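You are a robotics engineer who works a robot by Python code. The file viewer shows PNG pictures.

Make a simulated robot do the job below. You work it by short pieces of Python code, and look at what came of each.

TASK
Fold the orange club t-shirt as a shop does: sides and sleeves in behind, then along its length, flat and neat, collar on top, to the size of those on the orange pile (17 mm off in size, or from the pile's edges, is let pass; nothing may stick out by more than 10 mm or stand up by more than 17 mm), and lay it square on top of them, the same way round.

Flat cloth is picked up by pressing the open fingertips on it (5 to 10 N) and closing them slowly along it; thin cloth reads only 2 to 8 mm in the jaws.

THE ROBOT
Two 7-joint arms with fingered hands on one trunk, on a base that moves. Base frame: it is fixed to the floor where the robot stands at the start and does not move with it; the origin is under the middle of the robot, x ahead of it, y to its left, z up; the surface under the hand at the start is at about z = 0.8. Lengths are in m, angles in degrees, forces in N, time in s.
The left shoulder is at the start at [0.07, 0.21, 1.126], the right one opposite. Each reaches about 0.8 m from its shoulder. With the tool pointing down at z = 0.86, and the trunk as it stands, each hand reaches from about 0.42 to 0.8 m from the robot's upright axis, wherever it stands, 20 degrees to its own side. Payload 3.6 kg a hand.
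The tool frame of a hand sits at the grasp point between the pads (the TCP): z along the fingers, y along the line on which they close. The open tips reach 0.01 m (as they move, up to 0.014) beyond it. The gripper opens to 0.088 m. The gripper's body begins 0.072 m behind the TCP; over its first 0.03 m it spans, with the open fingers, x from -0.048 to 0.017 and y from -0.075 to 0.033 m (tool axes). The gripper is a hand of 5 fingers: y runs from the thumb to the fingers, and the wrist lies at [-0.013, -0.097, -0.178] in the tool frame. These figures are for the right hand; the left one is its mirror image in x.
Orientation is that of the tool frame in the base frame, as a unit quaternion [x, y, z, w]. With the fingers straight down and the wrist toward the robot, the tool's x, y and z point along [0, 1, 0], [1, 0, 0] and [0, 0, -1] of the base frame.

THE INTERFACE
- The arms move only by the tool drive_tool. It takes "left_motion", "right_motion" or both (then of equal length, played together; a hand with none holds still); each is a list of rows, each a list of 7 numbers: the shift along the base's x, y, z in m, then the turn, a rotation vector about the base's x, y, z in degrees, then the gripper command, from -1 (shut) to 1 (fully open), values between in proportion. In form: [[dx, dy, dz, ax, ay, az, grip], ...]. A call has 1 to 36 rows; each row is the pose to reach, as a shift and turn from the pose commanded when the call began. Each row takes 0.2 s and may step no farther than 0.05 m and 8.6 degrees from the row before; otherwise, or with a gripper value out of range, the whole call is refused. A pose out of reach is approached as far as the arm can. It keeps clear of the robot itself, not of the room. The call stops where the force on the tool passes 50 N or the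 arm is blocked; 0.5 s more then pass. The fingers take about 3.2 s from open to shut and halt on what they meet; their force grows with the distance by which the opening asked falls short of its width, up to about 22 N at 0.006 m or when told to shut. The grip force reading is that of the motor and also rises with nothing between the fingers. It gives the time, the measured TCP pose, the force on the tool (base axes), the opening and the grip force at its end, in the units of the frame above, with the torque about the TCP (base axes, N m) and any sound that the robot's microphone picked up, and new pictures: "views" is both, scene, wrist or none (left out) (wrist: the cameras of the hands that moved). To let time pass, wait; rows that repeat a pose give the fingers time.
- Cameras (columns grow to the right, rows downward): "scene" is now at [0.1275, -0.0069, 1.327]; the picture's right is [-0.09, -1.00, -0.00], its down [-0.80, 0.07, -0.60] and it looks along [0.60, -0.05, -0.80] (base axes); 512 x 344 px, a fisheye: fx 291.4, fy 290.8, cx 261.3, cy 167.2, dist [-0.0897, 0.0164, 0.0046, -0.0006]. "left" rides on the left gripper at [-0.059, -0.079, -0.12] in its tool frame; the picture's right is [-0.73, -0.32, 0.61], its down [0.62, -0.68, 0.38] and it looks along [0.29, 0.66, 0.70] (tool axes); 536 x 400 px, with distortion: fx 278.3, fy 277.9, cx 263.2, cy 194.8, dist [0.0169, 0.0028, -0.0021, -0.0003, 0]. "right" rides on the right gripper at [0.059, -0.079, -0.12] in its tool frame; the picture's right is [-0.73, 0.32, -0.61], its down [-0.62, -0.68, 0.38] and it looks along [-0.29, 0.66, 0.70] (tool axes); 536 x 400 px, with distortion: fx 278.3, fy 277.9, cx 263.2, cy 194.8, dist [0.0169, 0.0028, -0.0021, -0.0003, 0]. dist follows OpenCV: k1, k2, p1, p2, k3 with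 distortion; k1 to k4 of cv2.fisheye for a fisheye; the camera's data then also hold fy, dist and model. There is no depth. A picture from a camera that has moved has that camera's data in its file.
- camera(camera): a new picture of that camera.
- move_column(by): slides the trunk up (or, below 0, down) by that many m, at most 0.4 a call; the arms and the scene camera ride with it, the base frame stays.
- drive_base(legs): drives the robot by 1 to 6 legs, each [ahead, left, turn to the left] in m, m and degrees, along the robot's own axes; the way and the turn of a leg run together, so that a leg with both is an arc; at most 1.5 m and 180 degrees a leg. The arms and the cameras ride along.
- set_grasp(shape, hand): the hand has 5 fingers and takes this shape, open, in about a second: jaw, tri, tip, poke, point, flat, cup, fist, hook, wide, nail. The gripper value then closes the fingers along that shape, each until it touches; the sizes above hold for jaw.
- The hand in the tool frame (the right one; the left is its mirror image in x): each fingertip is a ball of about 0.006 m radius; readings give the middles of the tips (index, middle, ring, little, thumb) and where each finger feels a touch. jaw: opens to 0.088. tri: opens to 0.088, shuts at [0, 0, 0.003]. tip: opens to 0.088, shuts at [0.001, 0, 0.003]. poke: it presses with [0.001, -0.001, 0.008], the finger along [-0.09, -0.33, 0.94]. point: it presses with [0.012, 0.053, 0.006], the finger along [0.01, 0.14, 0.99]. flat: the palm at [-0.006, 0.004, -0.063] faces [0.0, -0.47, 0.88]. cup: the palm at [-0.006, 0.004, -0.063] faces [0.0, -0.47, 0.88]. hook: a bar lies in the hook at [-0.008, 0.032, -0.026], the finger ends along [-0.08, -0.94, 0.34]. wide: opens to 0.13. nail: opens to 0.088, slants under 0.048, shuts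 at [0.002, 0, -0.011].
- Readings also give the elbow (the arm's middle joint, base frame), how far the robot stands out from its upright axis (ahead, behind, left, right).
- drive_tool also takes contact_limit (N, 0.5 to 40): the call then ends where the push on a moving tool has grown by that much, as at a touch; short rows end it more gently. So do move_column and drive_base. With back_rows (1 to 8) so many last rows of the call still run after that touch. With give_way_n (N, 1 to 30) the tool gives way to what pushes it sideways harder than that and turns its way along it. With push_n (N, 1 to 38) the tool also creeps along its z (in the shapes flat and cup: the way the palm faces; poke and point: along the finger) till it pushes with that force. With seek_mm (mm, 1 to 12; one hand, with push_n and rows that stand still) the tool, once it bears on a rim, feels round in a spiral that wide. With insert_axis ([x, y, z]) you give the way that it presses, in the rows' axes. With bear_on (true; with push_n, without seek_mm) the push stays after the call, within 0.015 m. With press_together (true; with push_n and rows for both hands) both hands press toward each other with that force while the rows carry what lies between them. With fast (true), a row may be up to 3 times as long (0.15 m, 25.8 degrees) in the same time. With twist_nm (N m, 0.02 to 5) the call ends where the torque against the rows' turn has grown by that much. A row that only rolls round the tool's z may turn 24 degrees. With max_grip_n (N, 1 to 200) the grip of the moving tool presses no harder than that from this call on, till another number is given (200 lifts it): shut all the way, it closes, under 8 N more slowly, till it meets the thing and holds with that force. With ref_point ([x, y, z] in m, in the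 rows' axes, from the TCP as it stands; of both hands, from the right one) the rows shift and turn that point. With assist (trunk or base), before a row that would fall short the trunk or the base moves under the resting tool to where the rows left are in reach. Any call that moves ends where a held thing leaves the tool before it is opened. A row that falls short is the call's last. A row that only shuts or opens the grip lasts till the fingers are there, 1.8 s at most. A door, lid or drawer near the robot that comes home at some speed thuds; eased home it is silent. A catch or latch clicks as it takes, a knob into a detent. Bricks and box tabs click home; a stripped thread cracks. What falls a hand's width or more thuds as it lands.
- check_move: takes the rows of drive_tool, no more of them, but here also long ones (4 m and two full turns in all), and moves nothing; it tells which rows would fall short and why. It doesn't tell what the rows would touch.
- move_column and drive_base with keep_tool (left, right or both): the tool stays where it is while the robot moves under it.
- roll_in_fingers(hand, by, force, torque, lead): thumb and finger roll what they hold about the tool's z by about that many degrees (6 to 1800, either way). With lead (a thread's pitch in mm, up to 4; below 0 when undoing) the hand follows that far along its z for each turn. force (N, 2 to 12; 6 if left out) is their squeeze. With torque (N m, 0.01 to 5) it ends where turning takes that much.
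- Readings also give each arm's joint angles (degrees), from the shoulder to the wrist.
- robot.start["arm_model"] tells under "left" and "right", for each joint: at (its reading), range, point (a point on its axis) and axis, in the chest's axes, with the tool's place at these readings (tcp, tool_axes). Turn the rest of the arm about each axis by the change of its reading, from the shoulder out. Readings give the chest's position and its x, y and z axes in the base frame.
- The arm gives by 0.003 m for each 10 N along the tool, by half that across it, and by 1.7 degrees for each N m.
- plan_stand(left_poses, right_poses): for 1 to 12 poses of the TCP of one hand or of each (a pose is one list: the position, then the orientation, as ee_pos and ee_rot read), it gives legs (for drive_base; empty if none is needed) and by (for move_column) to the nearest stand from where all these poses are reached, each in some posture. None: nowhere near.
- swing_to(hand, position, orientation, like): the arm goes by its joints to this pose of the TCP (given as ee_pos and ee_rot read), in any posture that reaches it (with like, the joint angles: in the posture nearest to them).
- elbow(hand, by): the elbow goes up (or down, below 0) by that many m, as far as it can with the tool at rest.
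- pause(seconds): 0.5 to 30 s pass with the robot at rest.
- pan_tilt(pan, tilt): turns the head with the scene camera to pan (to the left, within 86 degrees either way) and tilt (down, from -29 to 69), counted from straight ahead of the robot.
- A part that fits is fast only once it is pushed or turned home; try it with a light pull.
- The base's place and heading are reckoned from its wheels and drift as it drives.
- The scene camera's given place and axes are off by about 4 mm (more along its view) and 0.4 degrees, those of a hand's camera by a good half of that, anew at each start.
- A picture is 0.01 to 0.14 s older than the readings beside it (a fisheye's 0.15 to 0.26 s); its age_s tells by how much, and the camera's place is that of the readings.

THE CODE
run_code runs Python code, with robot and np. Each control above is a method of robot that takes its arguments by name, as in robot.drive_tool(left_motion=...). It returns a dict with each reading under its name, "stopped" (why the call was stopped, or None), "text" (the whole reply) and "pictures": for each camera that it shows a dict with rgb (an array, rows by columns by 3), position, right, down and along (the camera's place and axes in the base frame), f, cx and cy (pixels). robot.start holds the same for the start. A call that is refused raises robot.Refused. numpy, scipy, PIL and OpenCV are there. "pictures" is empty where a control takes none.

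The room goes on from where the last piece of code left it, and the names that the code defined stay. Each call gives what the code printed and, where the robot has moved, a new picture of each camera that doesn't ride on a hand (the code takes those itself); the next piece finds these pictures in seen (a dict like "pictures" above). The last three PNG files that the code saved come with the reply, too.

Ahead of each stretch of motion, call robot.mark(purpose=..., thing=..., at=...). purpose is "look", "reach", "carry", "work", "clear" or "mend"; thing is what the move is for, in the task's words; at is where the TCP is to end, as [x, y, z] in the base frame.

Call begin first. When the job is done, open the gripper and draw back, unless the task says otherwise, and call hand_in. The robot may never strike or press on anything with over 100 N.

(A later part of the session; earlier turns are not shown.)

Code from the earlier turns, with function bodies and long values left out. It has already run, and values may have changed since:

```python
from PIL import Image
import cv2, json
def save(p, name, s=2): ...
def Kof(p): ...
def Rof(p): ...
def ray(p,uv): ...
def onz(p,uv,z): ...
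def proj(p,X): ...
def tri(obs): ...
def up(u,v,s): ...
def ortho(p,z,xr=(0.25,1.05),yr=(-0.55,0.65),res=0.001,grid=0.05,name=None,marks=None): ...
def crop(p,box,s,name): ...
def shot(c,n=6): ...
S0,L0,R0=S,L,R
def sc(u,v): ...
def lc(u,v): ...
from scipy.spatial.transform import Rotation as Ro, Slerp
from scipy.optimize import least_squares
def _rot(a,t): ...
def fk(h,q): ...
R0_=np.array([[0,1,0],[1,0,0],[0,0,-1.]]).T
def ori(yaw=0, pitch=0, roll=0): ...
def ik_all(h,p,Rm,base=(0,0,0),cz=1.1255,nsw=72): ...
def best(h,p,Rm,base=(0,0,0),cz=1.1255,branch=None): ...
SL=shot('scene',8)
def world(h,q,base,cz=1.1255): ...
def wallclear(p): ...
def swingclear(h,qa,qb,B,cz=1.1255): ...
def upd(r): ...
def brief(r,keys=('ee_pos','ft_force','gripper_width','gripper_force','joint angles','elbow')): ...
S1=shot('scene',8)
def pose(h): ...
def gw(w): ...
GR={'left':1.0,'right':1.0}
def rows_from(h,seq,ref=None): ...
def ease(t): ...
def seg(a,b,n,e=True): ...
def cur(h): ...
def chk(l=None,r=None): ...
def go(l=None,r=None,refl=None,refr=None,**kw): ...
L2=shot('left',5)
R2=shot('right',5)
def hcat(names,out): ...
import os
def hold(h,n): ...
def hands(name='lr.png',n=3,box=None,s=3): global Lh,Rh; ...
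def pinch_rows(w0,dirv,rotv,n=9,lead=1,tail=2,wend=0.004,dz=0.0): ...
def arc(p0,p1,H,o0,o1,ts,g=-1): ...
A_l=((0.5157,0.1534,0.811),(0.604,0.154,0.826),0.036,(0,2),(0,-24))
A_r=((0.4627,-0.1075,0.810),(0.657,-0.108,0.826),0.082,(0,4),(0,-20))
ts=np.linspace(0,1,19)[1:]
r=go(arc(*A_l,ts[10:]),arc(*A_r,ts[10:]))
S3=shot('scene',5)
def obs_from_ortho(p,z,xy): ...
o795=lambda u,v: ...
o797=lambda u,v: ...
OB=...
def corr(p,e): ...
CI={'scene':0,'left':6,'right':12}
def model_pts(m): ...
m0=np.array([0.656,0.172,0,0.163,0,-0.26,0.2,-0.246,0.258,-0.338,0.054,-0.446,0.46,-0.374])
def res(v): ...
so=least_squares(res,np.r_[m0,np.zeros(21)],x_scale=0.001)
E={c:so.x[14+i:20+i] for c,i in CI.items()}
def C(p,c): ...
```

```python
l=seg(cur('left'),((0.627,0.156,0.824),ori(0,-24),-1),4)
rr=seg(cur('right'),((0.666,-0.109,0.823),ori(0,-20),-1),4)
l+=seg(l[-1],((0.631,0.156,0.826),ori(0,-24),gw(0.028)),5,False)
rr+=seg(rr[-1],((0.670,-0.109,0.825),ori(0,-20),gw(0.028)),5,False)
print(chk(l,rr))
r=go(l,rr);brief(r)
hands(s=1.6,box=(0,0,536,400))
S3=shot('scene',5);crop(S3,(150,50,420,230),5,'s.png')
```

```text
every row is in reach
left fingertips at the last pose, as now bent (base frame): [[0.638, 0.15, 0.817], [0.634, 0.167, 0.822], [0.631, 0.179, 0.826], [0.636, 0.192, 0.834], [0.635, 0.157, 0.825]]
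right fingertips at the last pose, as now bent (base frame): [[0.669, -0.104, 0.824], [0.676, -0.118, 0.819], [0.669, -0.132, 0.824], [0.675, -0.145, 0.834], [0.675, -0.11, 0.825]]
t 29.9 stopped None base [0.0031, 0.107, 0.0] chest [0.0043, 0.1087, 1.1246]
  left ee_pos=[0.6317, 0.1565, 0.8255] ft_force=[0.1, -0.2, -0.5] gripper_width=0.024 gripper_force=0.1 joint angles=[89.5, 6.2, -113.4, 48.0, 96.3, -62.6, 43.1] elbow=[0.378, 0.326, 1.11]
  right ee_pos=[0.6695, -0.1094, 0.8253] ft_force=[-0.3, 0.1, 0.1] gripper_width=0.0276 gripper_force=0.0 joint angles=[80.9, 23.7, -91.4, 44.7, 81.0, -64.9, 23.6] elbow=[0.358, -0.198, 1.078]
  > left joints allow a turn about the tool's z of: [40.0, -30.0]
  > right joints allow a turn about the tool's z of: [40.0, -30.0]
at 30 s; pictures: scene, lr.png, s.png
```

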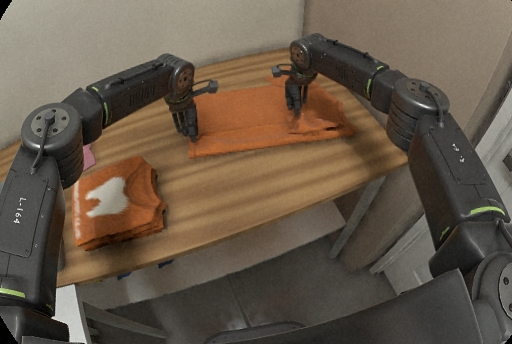

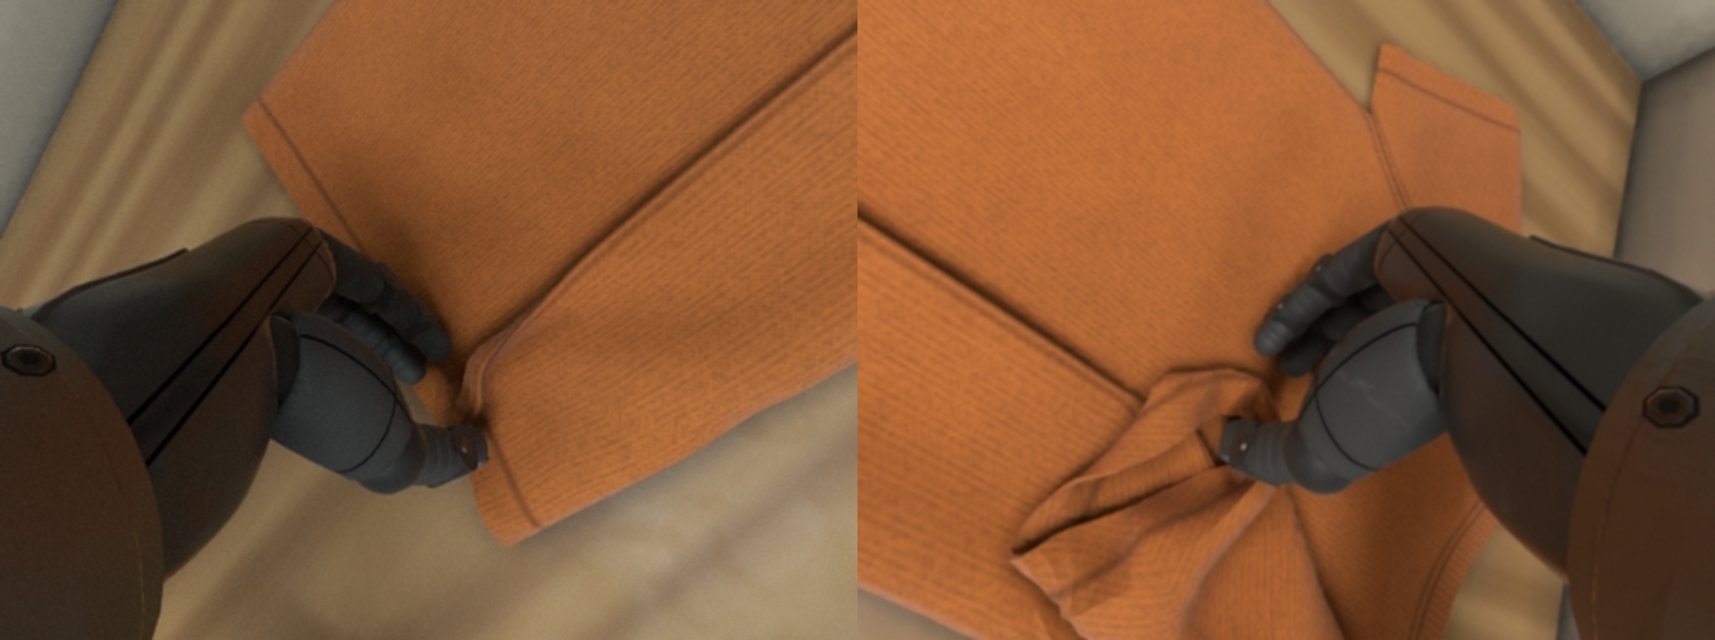

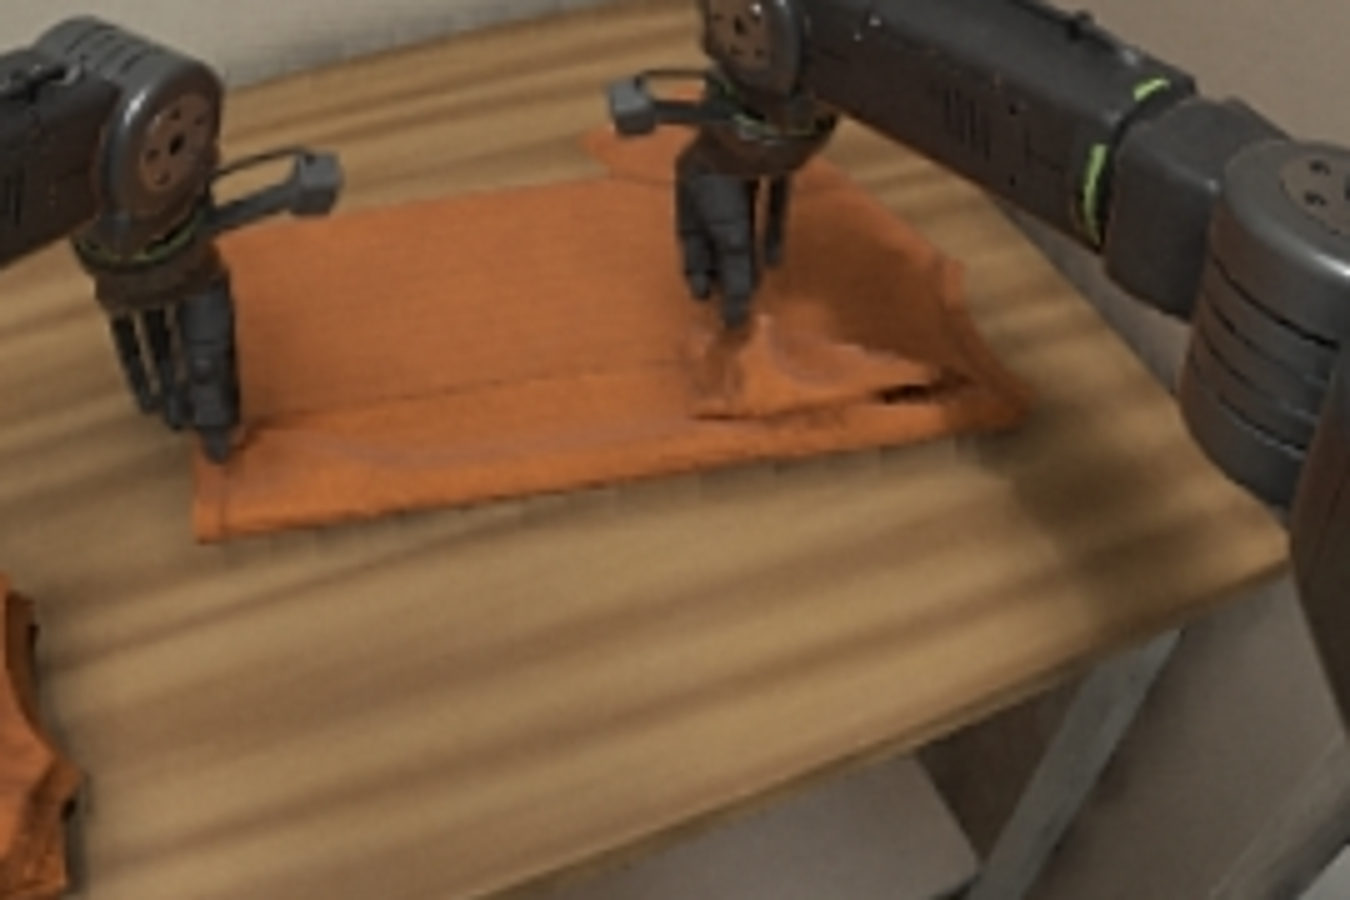

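```python
Lh=shot('left',8);Rh=shot('right',8);S3=shot('scene',10)
crop(Lh,(230,160,400,360),5,'a.png');crop(Rh,(60,200,330,400),5,'b.png')
hcat(['a.png','b.png'],'ab.png');os.remove('a.png');os.remove('b.png')
crop(S3,(275,95,365,150),14,'s.png')
_=ortho(C(S3,'scene'),0.806,xr=(0.50,0.96),yr=(-0.32,0.22),res=0.0005,grid=0.02,name='o.png')
```

```text
at 30 s; pictures: s.png, o.png
```

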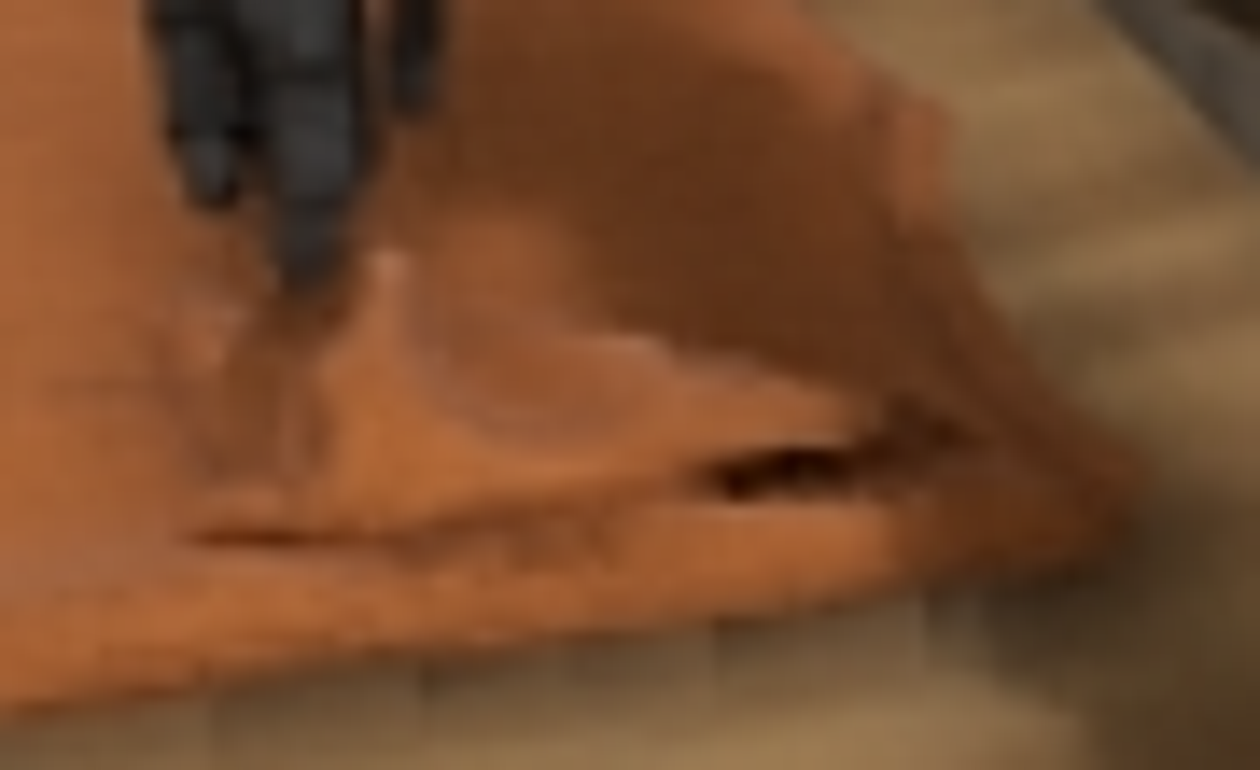

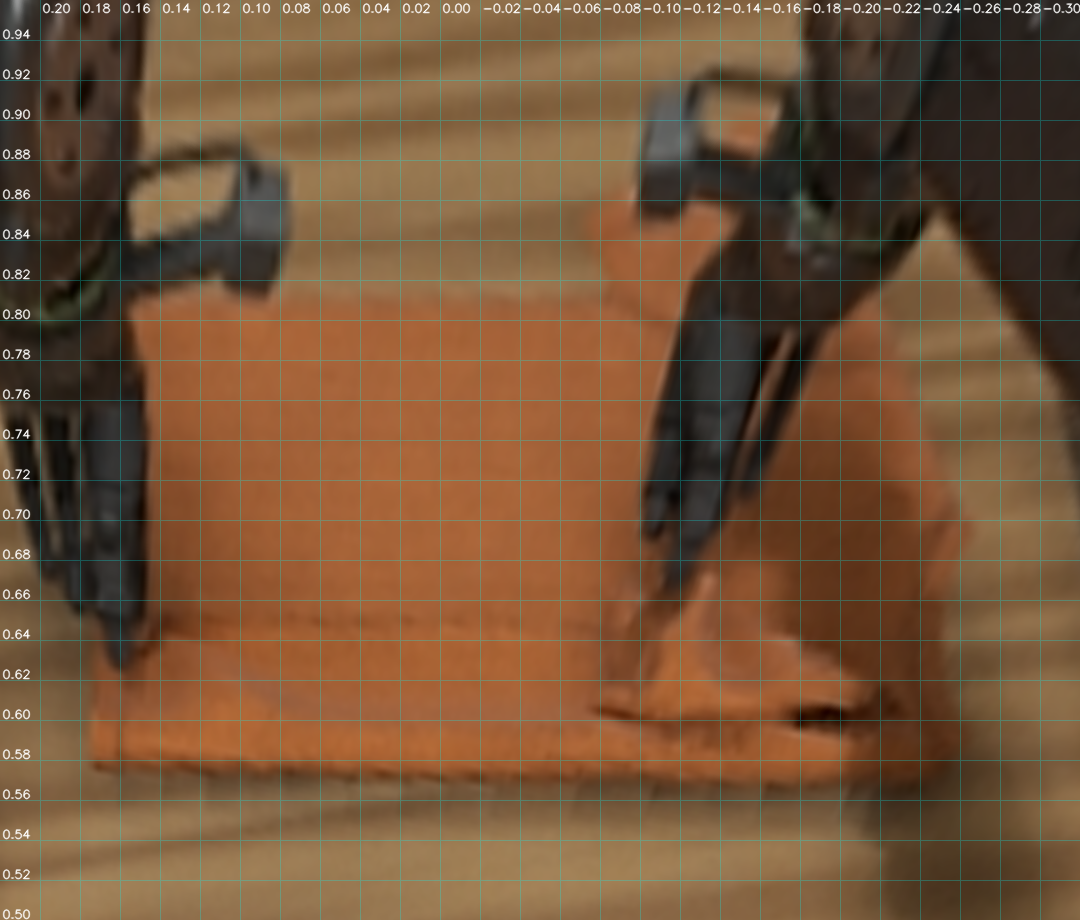

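View /workdir/runs/start0/ab.png

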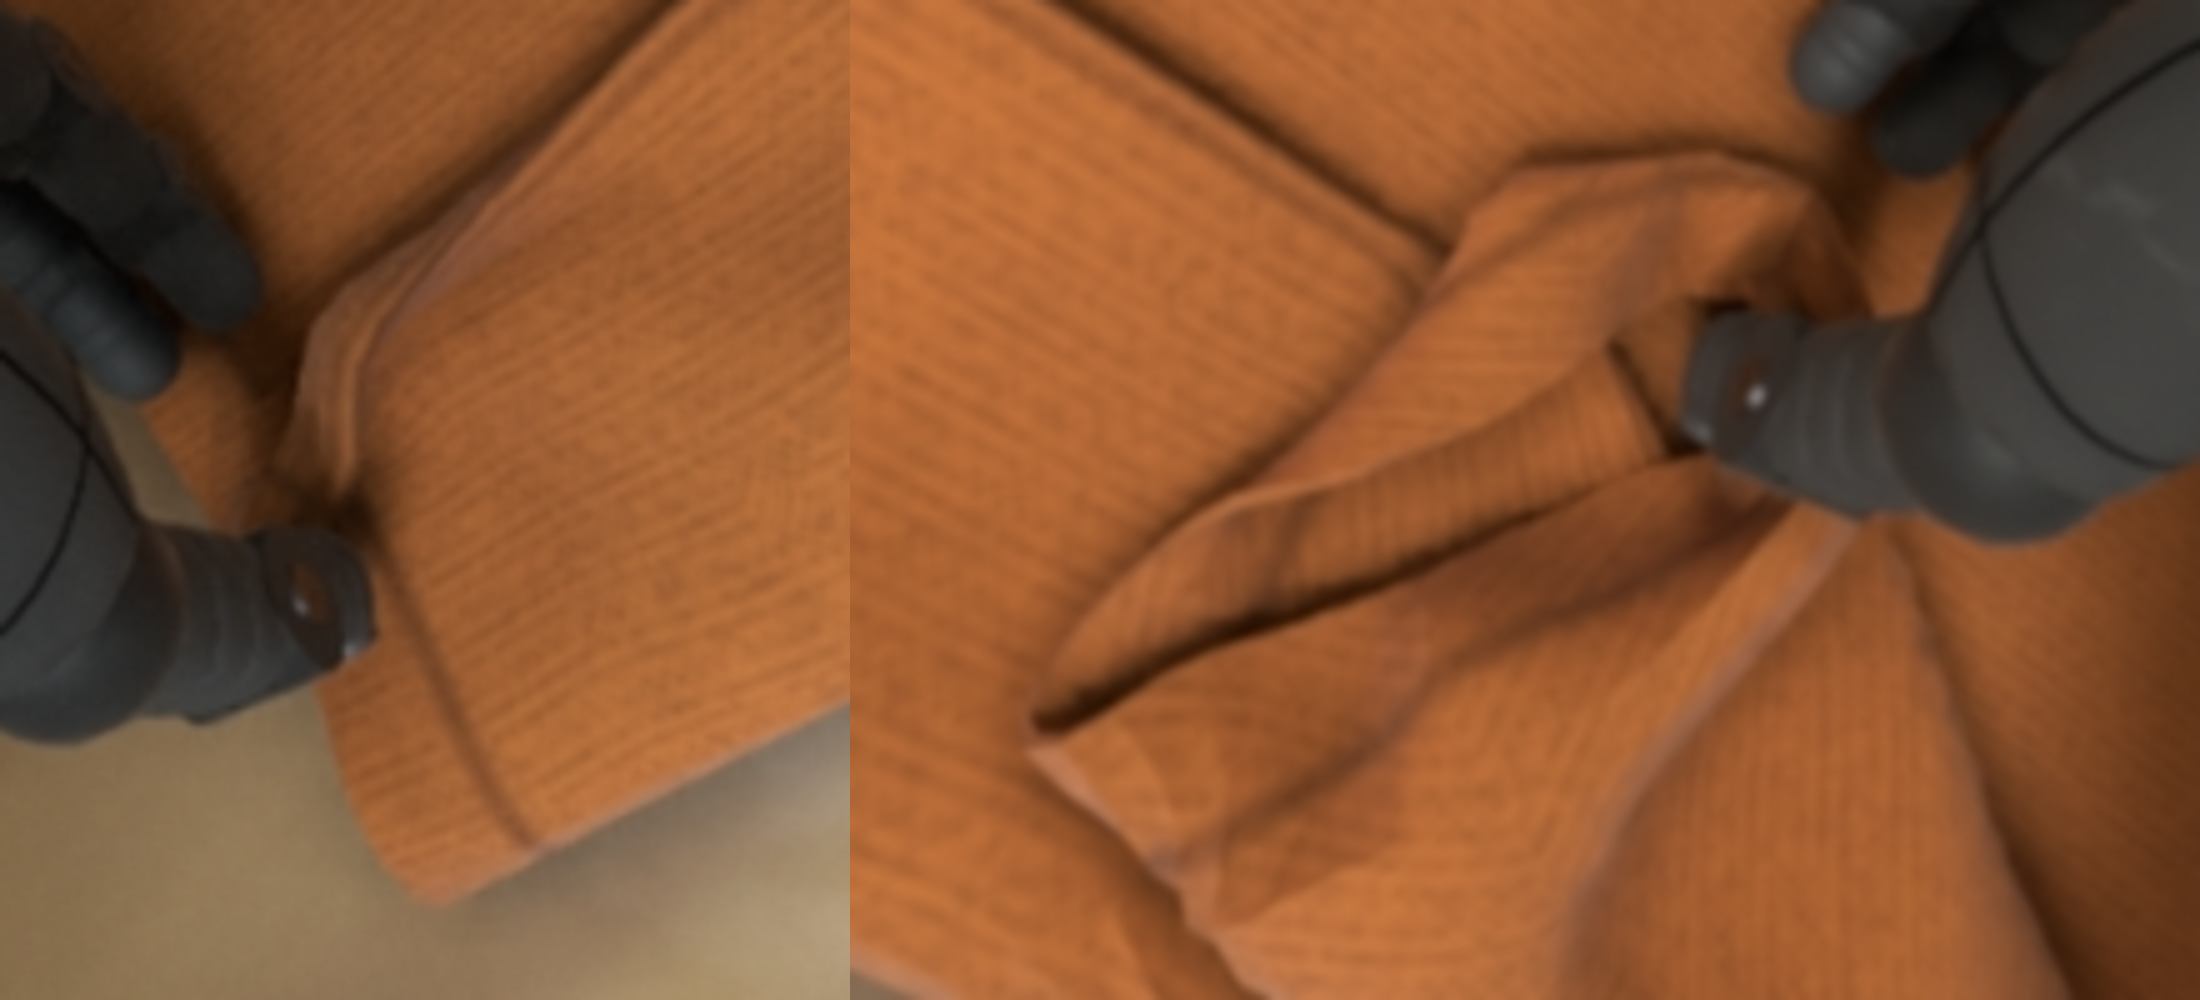

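```python
Rc=C(Rh,'right');Sc=C(S3,'scene');Lc=C(Lh,'left')
rp=lambda u,v:((u-850+.5)/5-.5+60,(v+.5)/5-.5+200)
sp=lambda u,v:((u+.5)/14-.5+275,(v+.5)/14-.5+95)
print('T',tri([(Rc,rp(1030,745)),(Sc,sp(185,525))]))
print('edge at stitch',tri([(Rc,rp(1160,865)),(Sc,sp(290,525))]))
for z in (0.805,0.81,0.815,0.82,0.825,0.83): print(z,onz(Rc,rp(1030,745),z).round(4),onz(Sc,sp(185,525),z).round(4),onz(Rc,rp(1270,1000),z).round(4))
B=(0,0.109,0)
for p,o in [((0.60,-0.08,0.82),(-60,0)),((0.60,-0.08,0.82),(-45,0)),((0.60,-0.08,0.82),(-30,0)),((0.60,-0.08,0.82),(90,0)),((0.60,-0.08,0.82),(120,0)),((0.72,-0.16,0.82),(-10,-10)),((0.72,-0.16,0.82),(0,0)),((0.72,-0.16,0.82),(40,0))]:
    print('  R',p,o,best('right',p,ori(*o),B,branch='lo'))
```

```text
T (array([ 0.5939, -0.0716,  0.8226]), [0.001, 0.001])
edge at stitch (array([ 0.5901, -0.0883,  0.8227]), [0.0003, 0.0003])
0.805 [[ 0.5884 -0.0755  0.805 ]] [[ 0.61   -0.0763  0.805 ]] [[ 0.5785 -0.1099  0.805 ]]
0.81 [[ 0.5899 -0.0747  0.81  ]] [[ 0.6054 -0.0747  0.81  ]] [[ 0.5803 -0.1081  0.81  ]]
0.815 [[ 0.5914 -0.0739  0.815 ]] [[ 0.6008 -0.0731  0.815 ]] [[ 0.5821 -0.1062  0.815 ]]
0.82 [[ 0.5929 -0.0731  0.82  ]] [[ 0.5963 -0.0715  0.82  ]] [[ 0.5839 -0.1043  0.82  ]]
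0.825 [[ 0.5945 -0.0722  0.825 ]] [[ 0.5917 -0.0698  0.825 ]] [[ 0.5857 -0.1024  0.825 ]]
0.83 [[ 0.596  -0.0714  0.83  ]] [[ 0.5871 -0.0682  0.83  ]] [[ 0.5875 -0.1006  0.83  ]]
  R (0.6, -0.08, 0.82) (-60, 0) m=9 q=[ 103   15 -137   79   78  -70  128] el=[ 0.37 -0.16  1.17]
  R (0.6, -0.08, 0.82) (-45, 0) m=13 q=[ 100   23 -130   86   65  -68  119] el=[ 0.36 -0.2   1.16]
  R (0.6, -0.08, 0.82) (-30, 0) m=18 q=[ 100   29 -128   91   57  -62  109] el=[ 0.35 -0.23  1.15]
  R (0.6, -0.08, 0.82) (90, 0) m=21 q=[  91   30 -123   52  -26   60   87] el=[ 0.35 -0.23  1.11]
  R (0.6, -0.08, 0.82) (120, 0) None
  R (0.72, -0.16, 0.82) (-10, -10) m=19 q=[ 70  -1  37  22 -33 -61  -2] el=[ 0.37 -0.12  1.05]
  R (0.72, -0.16, 0.82) (0, 0) m=41 q=[  81   30 -100   47   78  -40   26] el=[ 0.35 -0.23  1.08]
  R (0.72, -0.16, 0.82) (40, 0) None
at 30 s; pictures: none, as the robot has not moved
```

```python
robot.mark(purpose='mend',thing='folded-back tip of the near sleeve',at=[0.5955,-0.087,0.821])
from scipy.interpolate import CubicSpline, PchipInterpolator
def path(keys,ns):
    """keys: list of (pos,(yaw,pitch[,roll]),grip); ns rows per segment; smooth through the keys"""
    t=np.r_[0,np.cumsum(ns)]
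    V=np.array([[*k[0],*(list(k[1])+[0])[:3],k[2]] for k in keys],float)
    f=PchipInterpolator(t,V);X=f(np.arange(1,t[-1]+1))
    return [(x[:3],ori(*x[3:6]),float(np.clip(x[6],-1,1))) for x in X]
def ypr(Rm):
    e=Ro.from_matrix(Rm@R0_.T).as_euler('ZXY',degrees=True);return (e[0],-e[2],e[1])
def here(h): p,Rm=pose(h);return (p,ypr(Rm),GR[h])
g=GR['right']
rr=path([here('right'),((0.664,-0.107,0.858),(-5,-14),g),((0.606,-0.090,0.862),(-21,-2),g),((0.5955,-0.087,0.838),(-25,2),g)],[3,4,3])
l=path([here('left'),((0.645,0.157,0.855),(0,-17),GR['left']),((0.66,0.16,0.90),(0,0),GR['left'])],[3,7])
print(chk(l,rr))
r=go(l,rr);brief(r)
hands(s=1.6,box=(0,0,536,400))
S3=shot('scene',5);crop(S3,(150,50,420,230),5,'s.png')
```

```text
every row is in reach
left fingertips at the last pose, as now bent (base frame): [[0.68, 0.155, 0.896], [0.679, 0.17, 0.896], [0.679, 0.183, 0.9], [0.681, 0.196, 0.91], [0.64, 0.16, 0.897]]
right fingertips at the last pose, as now bent (base frame): [[0.616, -0.091, 0.835], [0.61, -0.103, 0.836], [0.604, -0.116, 0.839], [0.6, -0.129, 0.849], [0.578, -0.078, 0.835]]
t 33.3 stopped None base [0.0031, 0.107, 0.0] chest [0.0038, 0.1088, 1.1272]
  left ee_pos=[0.6601, 0.1592, 0.9006] ft_force=[0.3, 0.0, -0.3] gripper_width=0.024 gripper_force=0.1 joint angles=[103.0, 14.5, -121.2, 73.9, 73.0, -49.1, 72.5] elbow=[0.369, 0.3721, 1.181]
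  right ee_pos=[0.5954, -0.0869, 0.8384] ft_force=[0.4, -0.1, 0.2] gripper_width=0.0276 gripper_force=0.0 joint angles=[86.9, 39.4, -106.1, 96.7, 44.0, -72.3, 96.2] elbow=[0.323, -0.274, 1.105]
  > left joints allow a turn about the tool's z of: [80.0, -60.0]
  > right joints allow a turn about the tool's z of: [70.0, -60.0]
at 33 s; pictures: scene, lr.png, s.png
```

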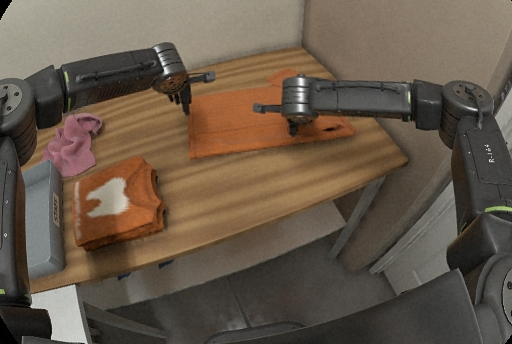

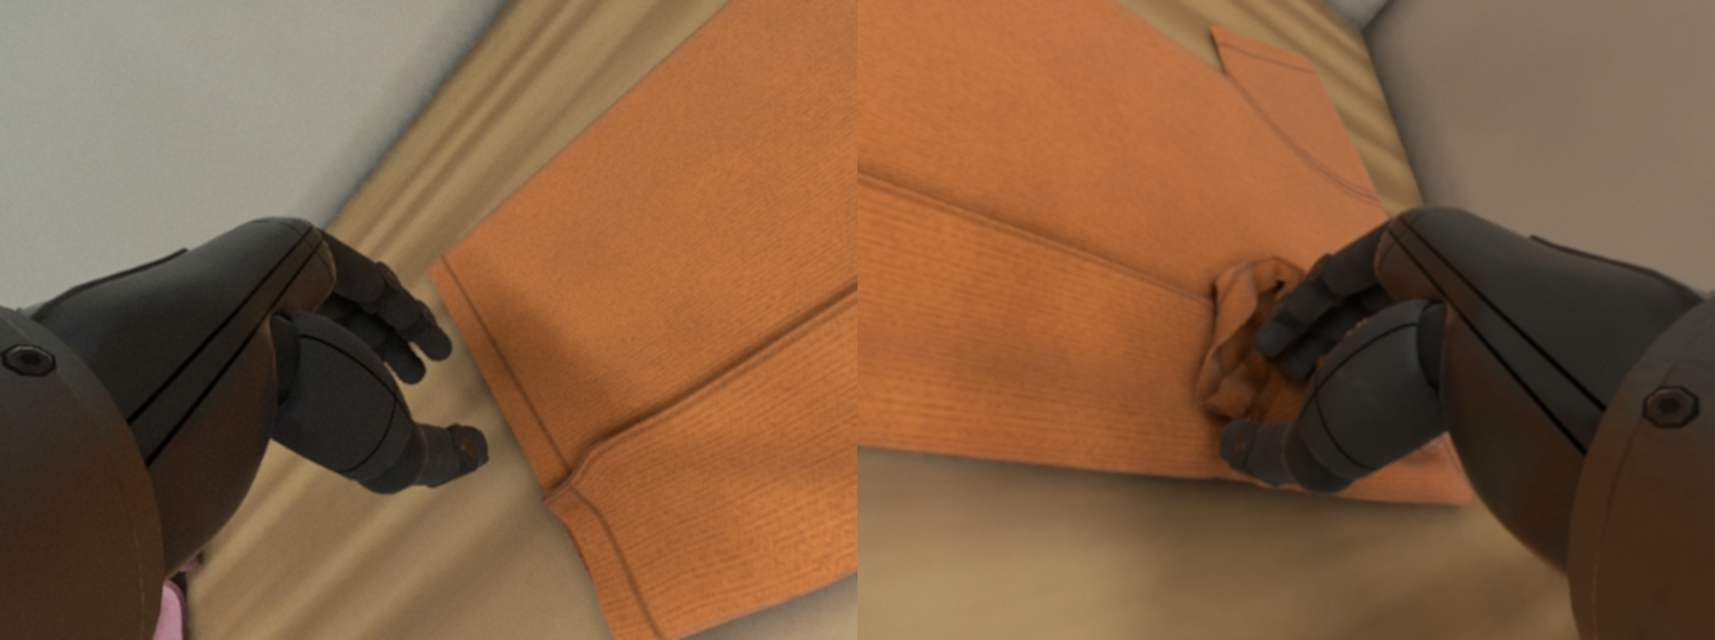

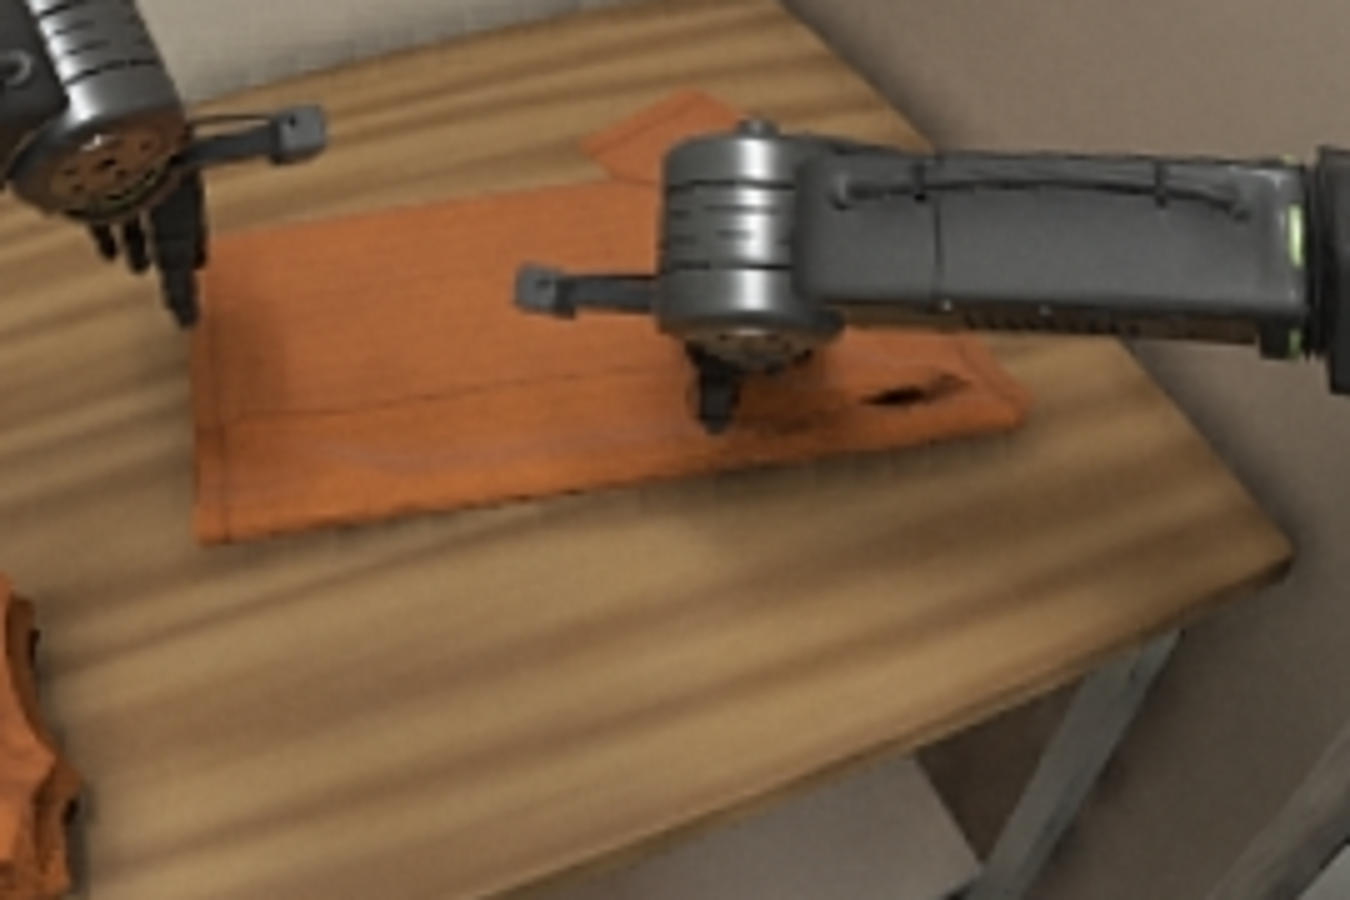

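```python
Rc_old=Rc
Rh=shot('right',8);Rc=C(Rh,'right')
def zoom(p,box,s,name,pts=(),gain=1.0):
    im=np.array(Image.fromarray(p['rgb']).crop(box).resize(((box[2]-box[0])*s,(box[3]-box[1])*s),Image.BICUBIC))
    if gain!=1: im=(255*(im/255.)**(1/gain)).astype(np.uint8)
    im=np.ascontiguousarray(im)
    for i,X in enumerate(pts):
        u,v=proj(p,X)[0];c=(int((u-box[0]+.5)*s),int((v-box[1]+.5)*s));cv2.circle(im,c,5,(0,255,255),1,cv2.LINE_AA);cv2.putText(im,str(i),(c[0]+6,c[1]),0,0.5,(0,255,255),1)
    Image.fromarray(im).save(name)
zoom(Rc,(180,140,400,330),6,'z.png',[(0.5939,-0.0716,0.8226),(0.5901,-0.0883,0.8227),(0.578,-0.078,0.818),(0.616,-0.091,0.818),(0.61,-0.103,0.818)],1.5)
```

```text
at 33 s; pictures: z.png
```

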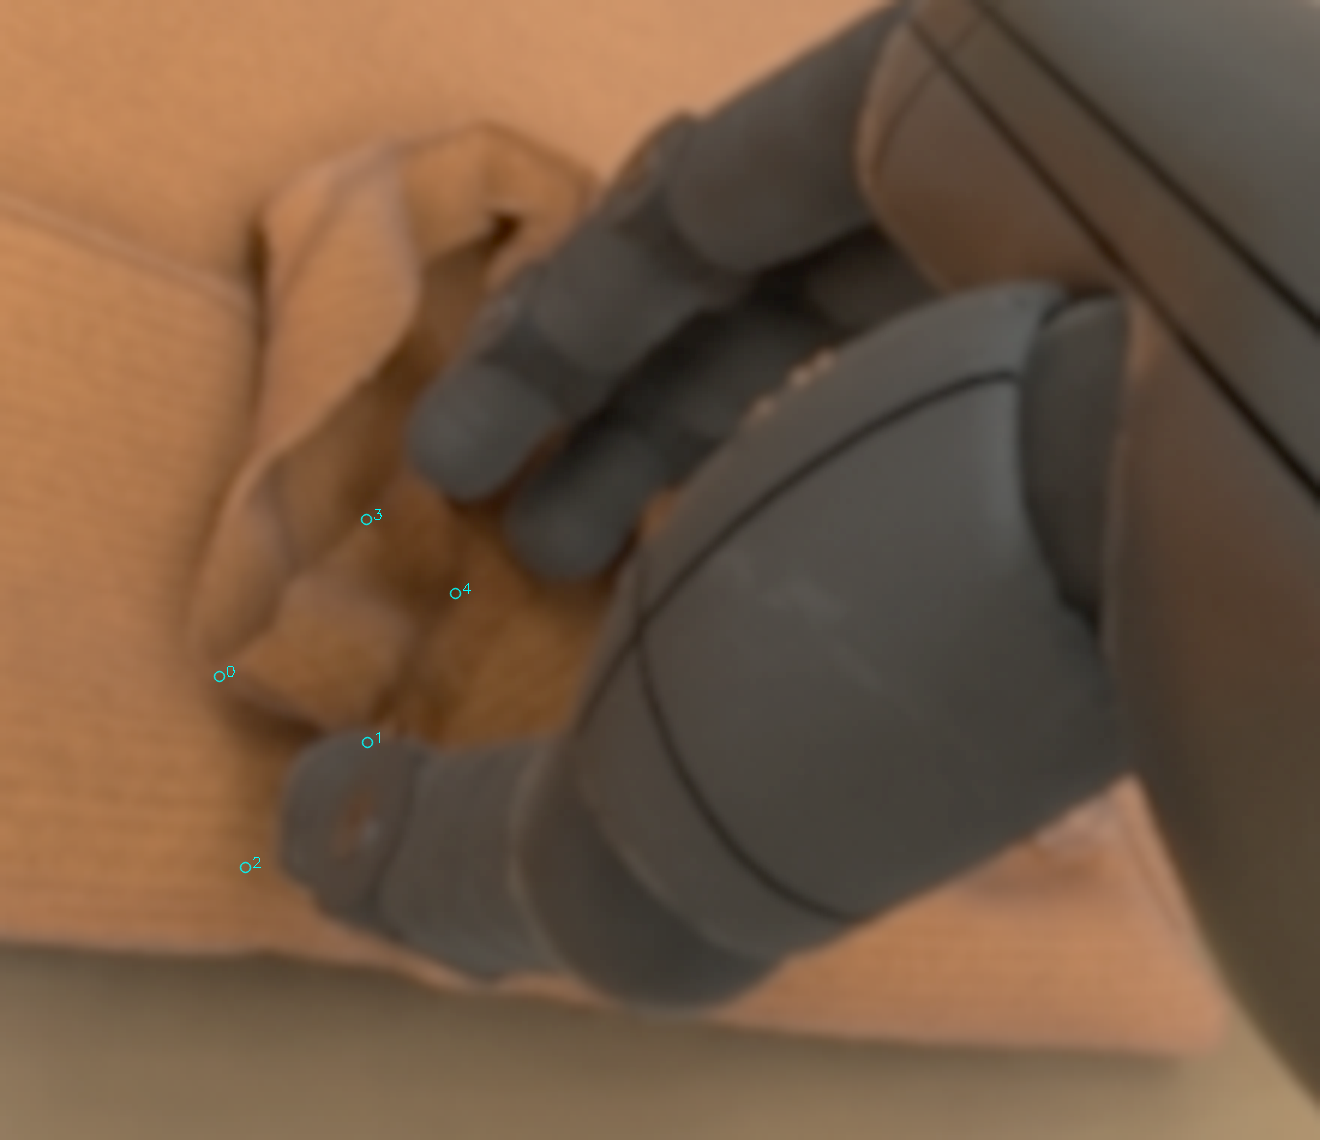

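```python
g=GR['right']
rr=path([here('right'),((0.5955,-0.087,0.823),(-25,8),g)],[3])
rr+=seg(rr[-1],((0.602,-0.090,0.824),ori(-25,8),-1),7,False)
rr+=[rr[-1]]*1
r=go(None,rr);brief(r);print(r['right_fingertips'])
Rh=shot('right',5);zoom(C(Rh,'right'),(180,140,400,330),4,'a.png',[],1.5)
rr=path([here('right'),((0.608,-0.094,0.848),(-23,4),-1)],[3])
r=go(None,rr);brief(r)
Rh=shot('right',5);zoom(C(Rh,'right'),(130,140,400,400),3,'b.png',[],1.5)
hcat(['a.png','b.png'],'ab.png')
S3=shot('scene',5);crop(S3,(150,50,420,230),5,'s.png')
```

```text
t 36.7 stopped None base [0.0031, 0.107, 0.0] chest [0.0038, 0.1088, 1.1272]
  left ee_pos=[0.66, 0.1592, 0.9006] ft_force=[0.3, -0.1, -0.3] gripper_width=0.024 gripper_force=0.0 joint angles=[103.0, 14.5, -121.2, 73.9, 73.0, -49.2, 72.5] elbow=[0.369, 0.3721, 1.181]
  right ee_pos=[0.6027, -0.0894, 0.8234] ft_force=[-0.1, -0.1, 0.8] gripper_width=0.004 gripper_force=21.5 joint angles=[84.3, 38.6, -107.5, 96.7, 34.9, -72.2, 101.4] elbow=[0.324, -0.271, 1.093]
  > right joints allow a turn about the tool's z of: [70.0, -60.0]
[[0.0104, 0.0077, 0.0031], [-0.0091, 0.0047, 0.0021], [-0.0225, 0.0036, 0.0004], [-0.0356, 0.0047, -0.0096], [0.0032, 0.0024, -0.0013]]
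t 38.1 stopped None base [0.0031, 0.107, 0.0] chest [0.0039, 0.1087, 1.1272]
  left ee_pos=[0.66, 0.1591, 0.9005] ft_force=[0.3, 0.2, -0.3] gripper_width=0.024 gripper_force=0.0 joint angles=[103.0, 14.5, -121.2, 73.9, 73.0, -49.2, 72.5] elbow=[0.369, 0.3721, 1.181]
  right ee_pos=[0.6078, -0.0943, 0.8481] ft_force=[-0.2, -0.4, -0.6] gripper_width=0.0 gripper_force=21.8 joint angles=[87.0, 40.4, -105.2, 96.0, 42.2, -70.6, 94.0] elbow=[0.321, -0.278, 1.107]
  > right joints allow a turn about the tool's z of: [70.0, -50.0]
at 44 s; pictures: scene, b.png, ab.png, s.png
```

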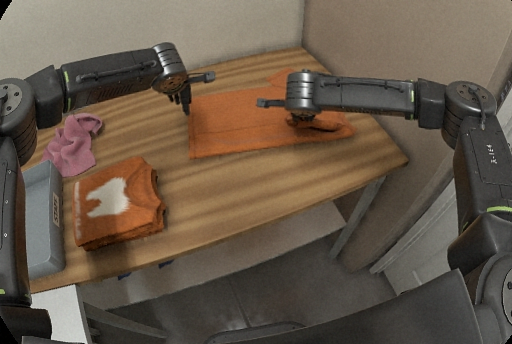

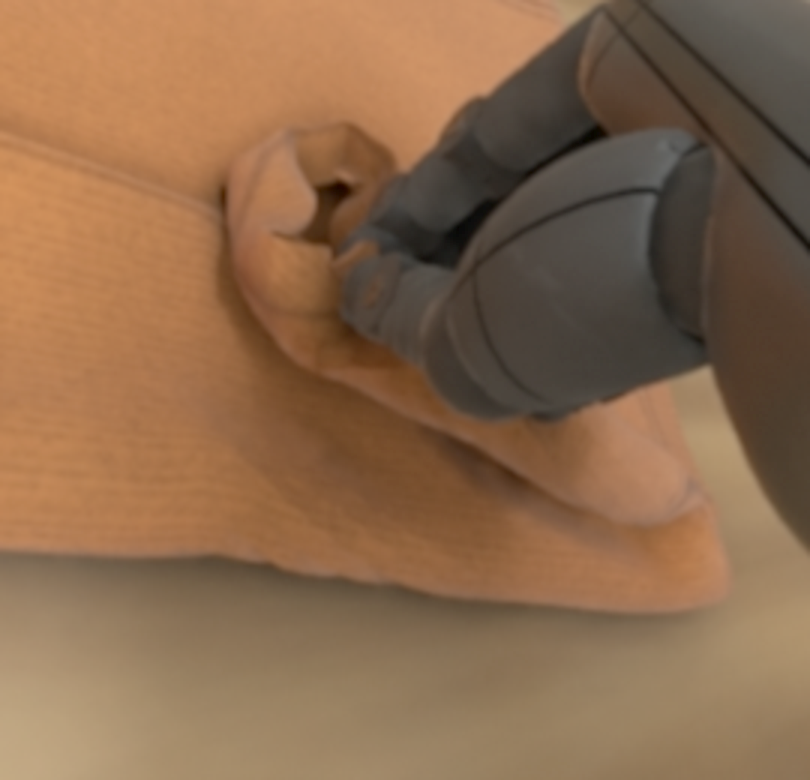

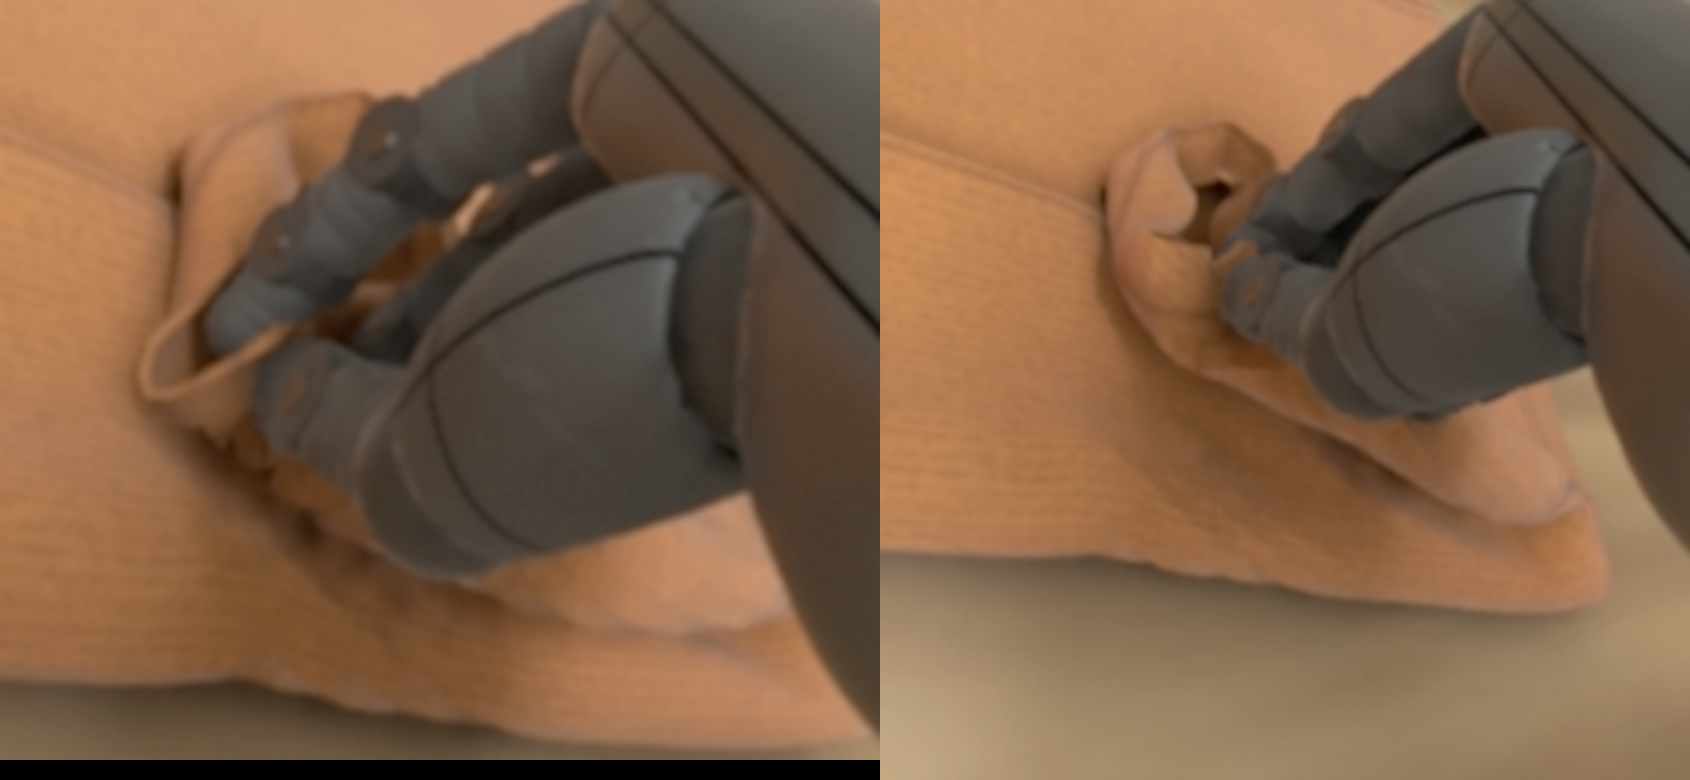

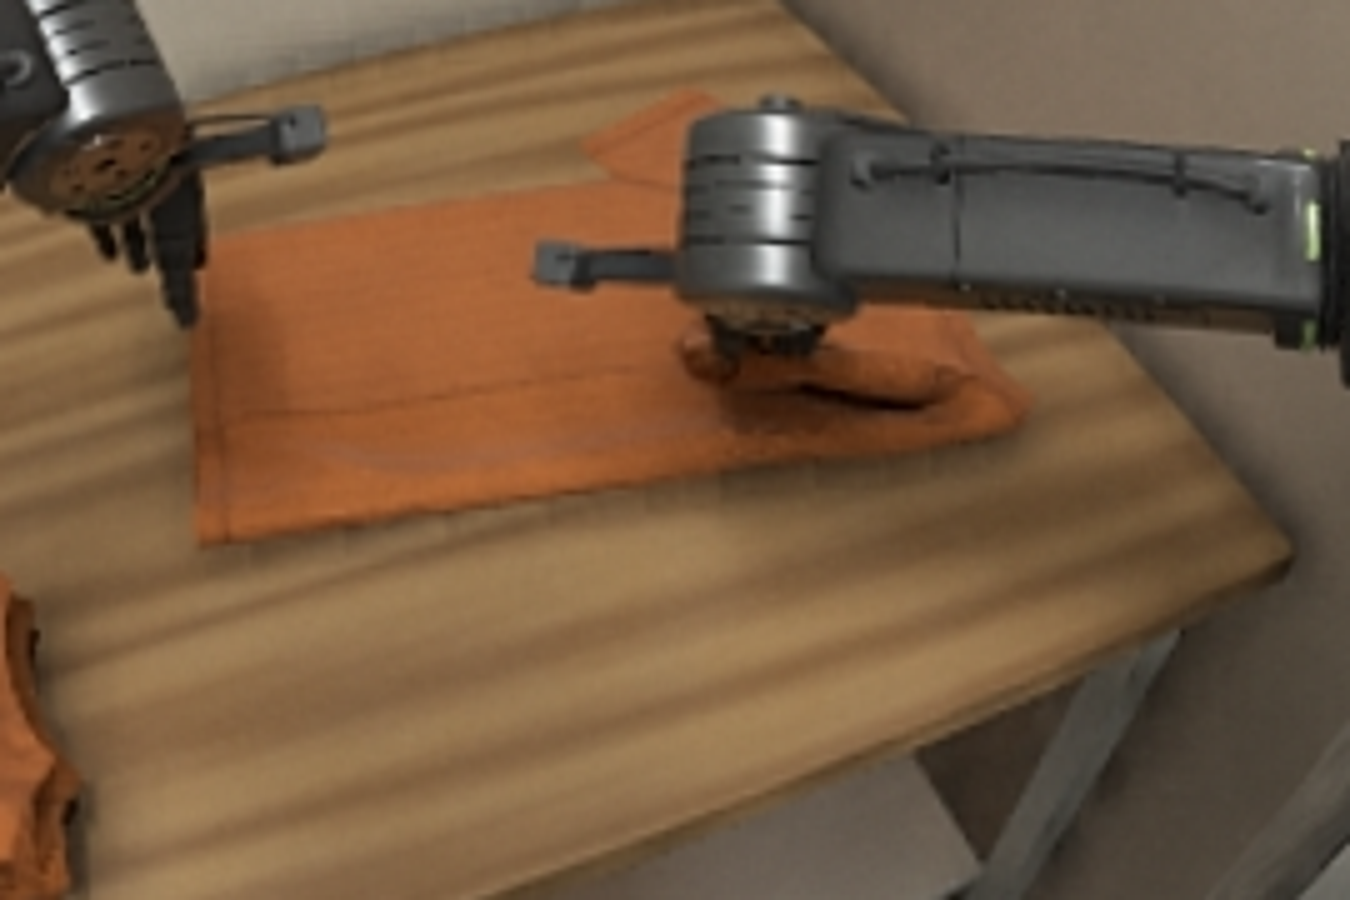

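```python
robot.mark(purpose='mend',thing='lay the near sleeve out flat',at=[0.712,-0.158,0.825])
rr=path([here('right'),((0.65,-0.122,0.868),(-14,0),-1),((0.69,-0.148,0.852),(-4,-5),-1),((0.712,-0.158,0.826),(0,-8),-1)],[4,3,3])
print(chk(None,rr))
r=go(None,rr);brief(r)
Rh=shot('right',4);save(Rh,'r.png',2)
S3=shot('scene',5);crop(S3,(150,50,420,230),5,'s.png')
_=ortho(C(S3,'scene'),0.806,xr=(0.50,0.96),yr=(-0.32,0.22),res=0.0005,grid=0.02,name='o.png')
```

```text
every row is in reach
right fingertips at the last pose, as now bent (base frame): [[0.721, -0.154, 0.82], [0.716, -0.167, 0.822], [0.712, -0.181, 0.826], [0.714, -0.194, 0.836], [0.715, -0.157, 0.827]]
t 47.9 stopped None base [0.0031, 0.107, 0.0] chest [0.0042, 0.1088, 1.1261]
  left ee_pos=[0.6601, 0.1592, 0.9005] ft_force=[0.5, 0.0, -0.2] gripper_width=0.024 gripper_force=0.1 joint angles=[103.2, 14.6, -121.2, 74.1, 73.1, -49.2, 72.5] elbow=[0.369, 0.373, 1.181]
  right ee_pos=[0.712, -0.1586, 0.8261] ft_force=[-0.2, 0.2, 0.7] gripper_width=0.0 gripper_force=21.9 joint angles=[81.3, 26.5, -96.1, 40.6, 83.6, -49.2, 18.0] elbow=[0.353, -0.212, 1.08]
  > right joints allow a turn about the tool's z of: [40.0, -20.0]
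at 50 s; pictures: scene, r.png, s.png, o.png
```

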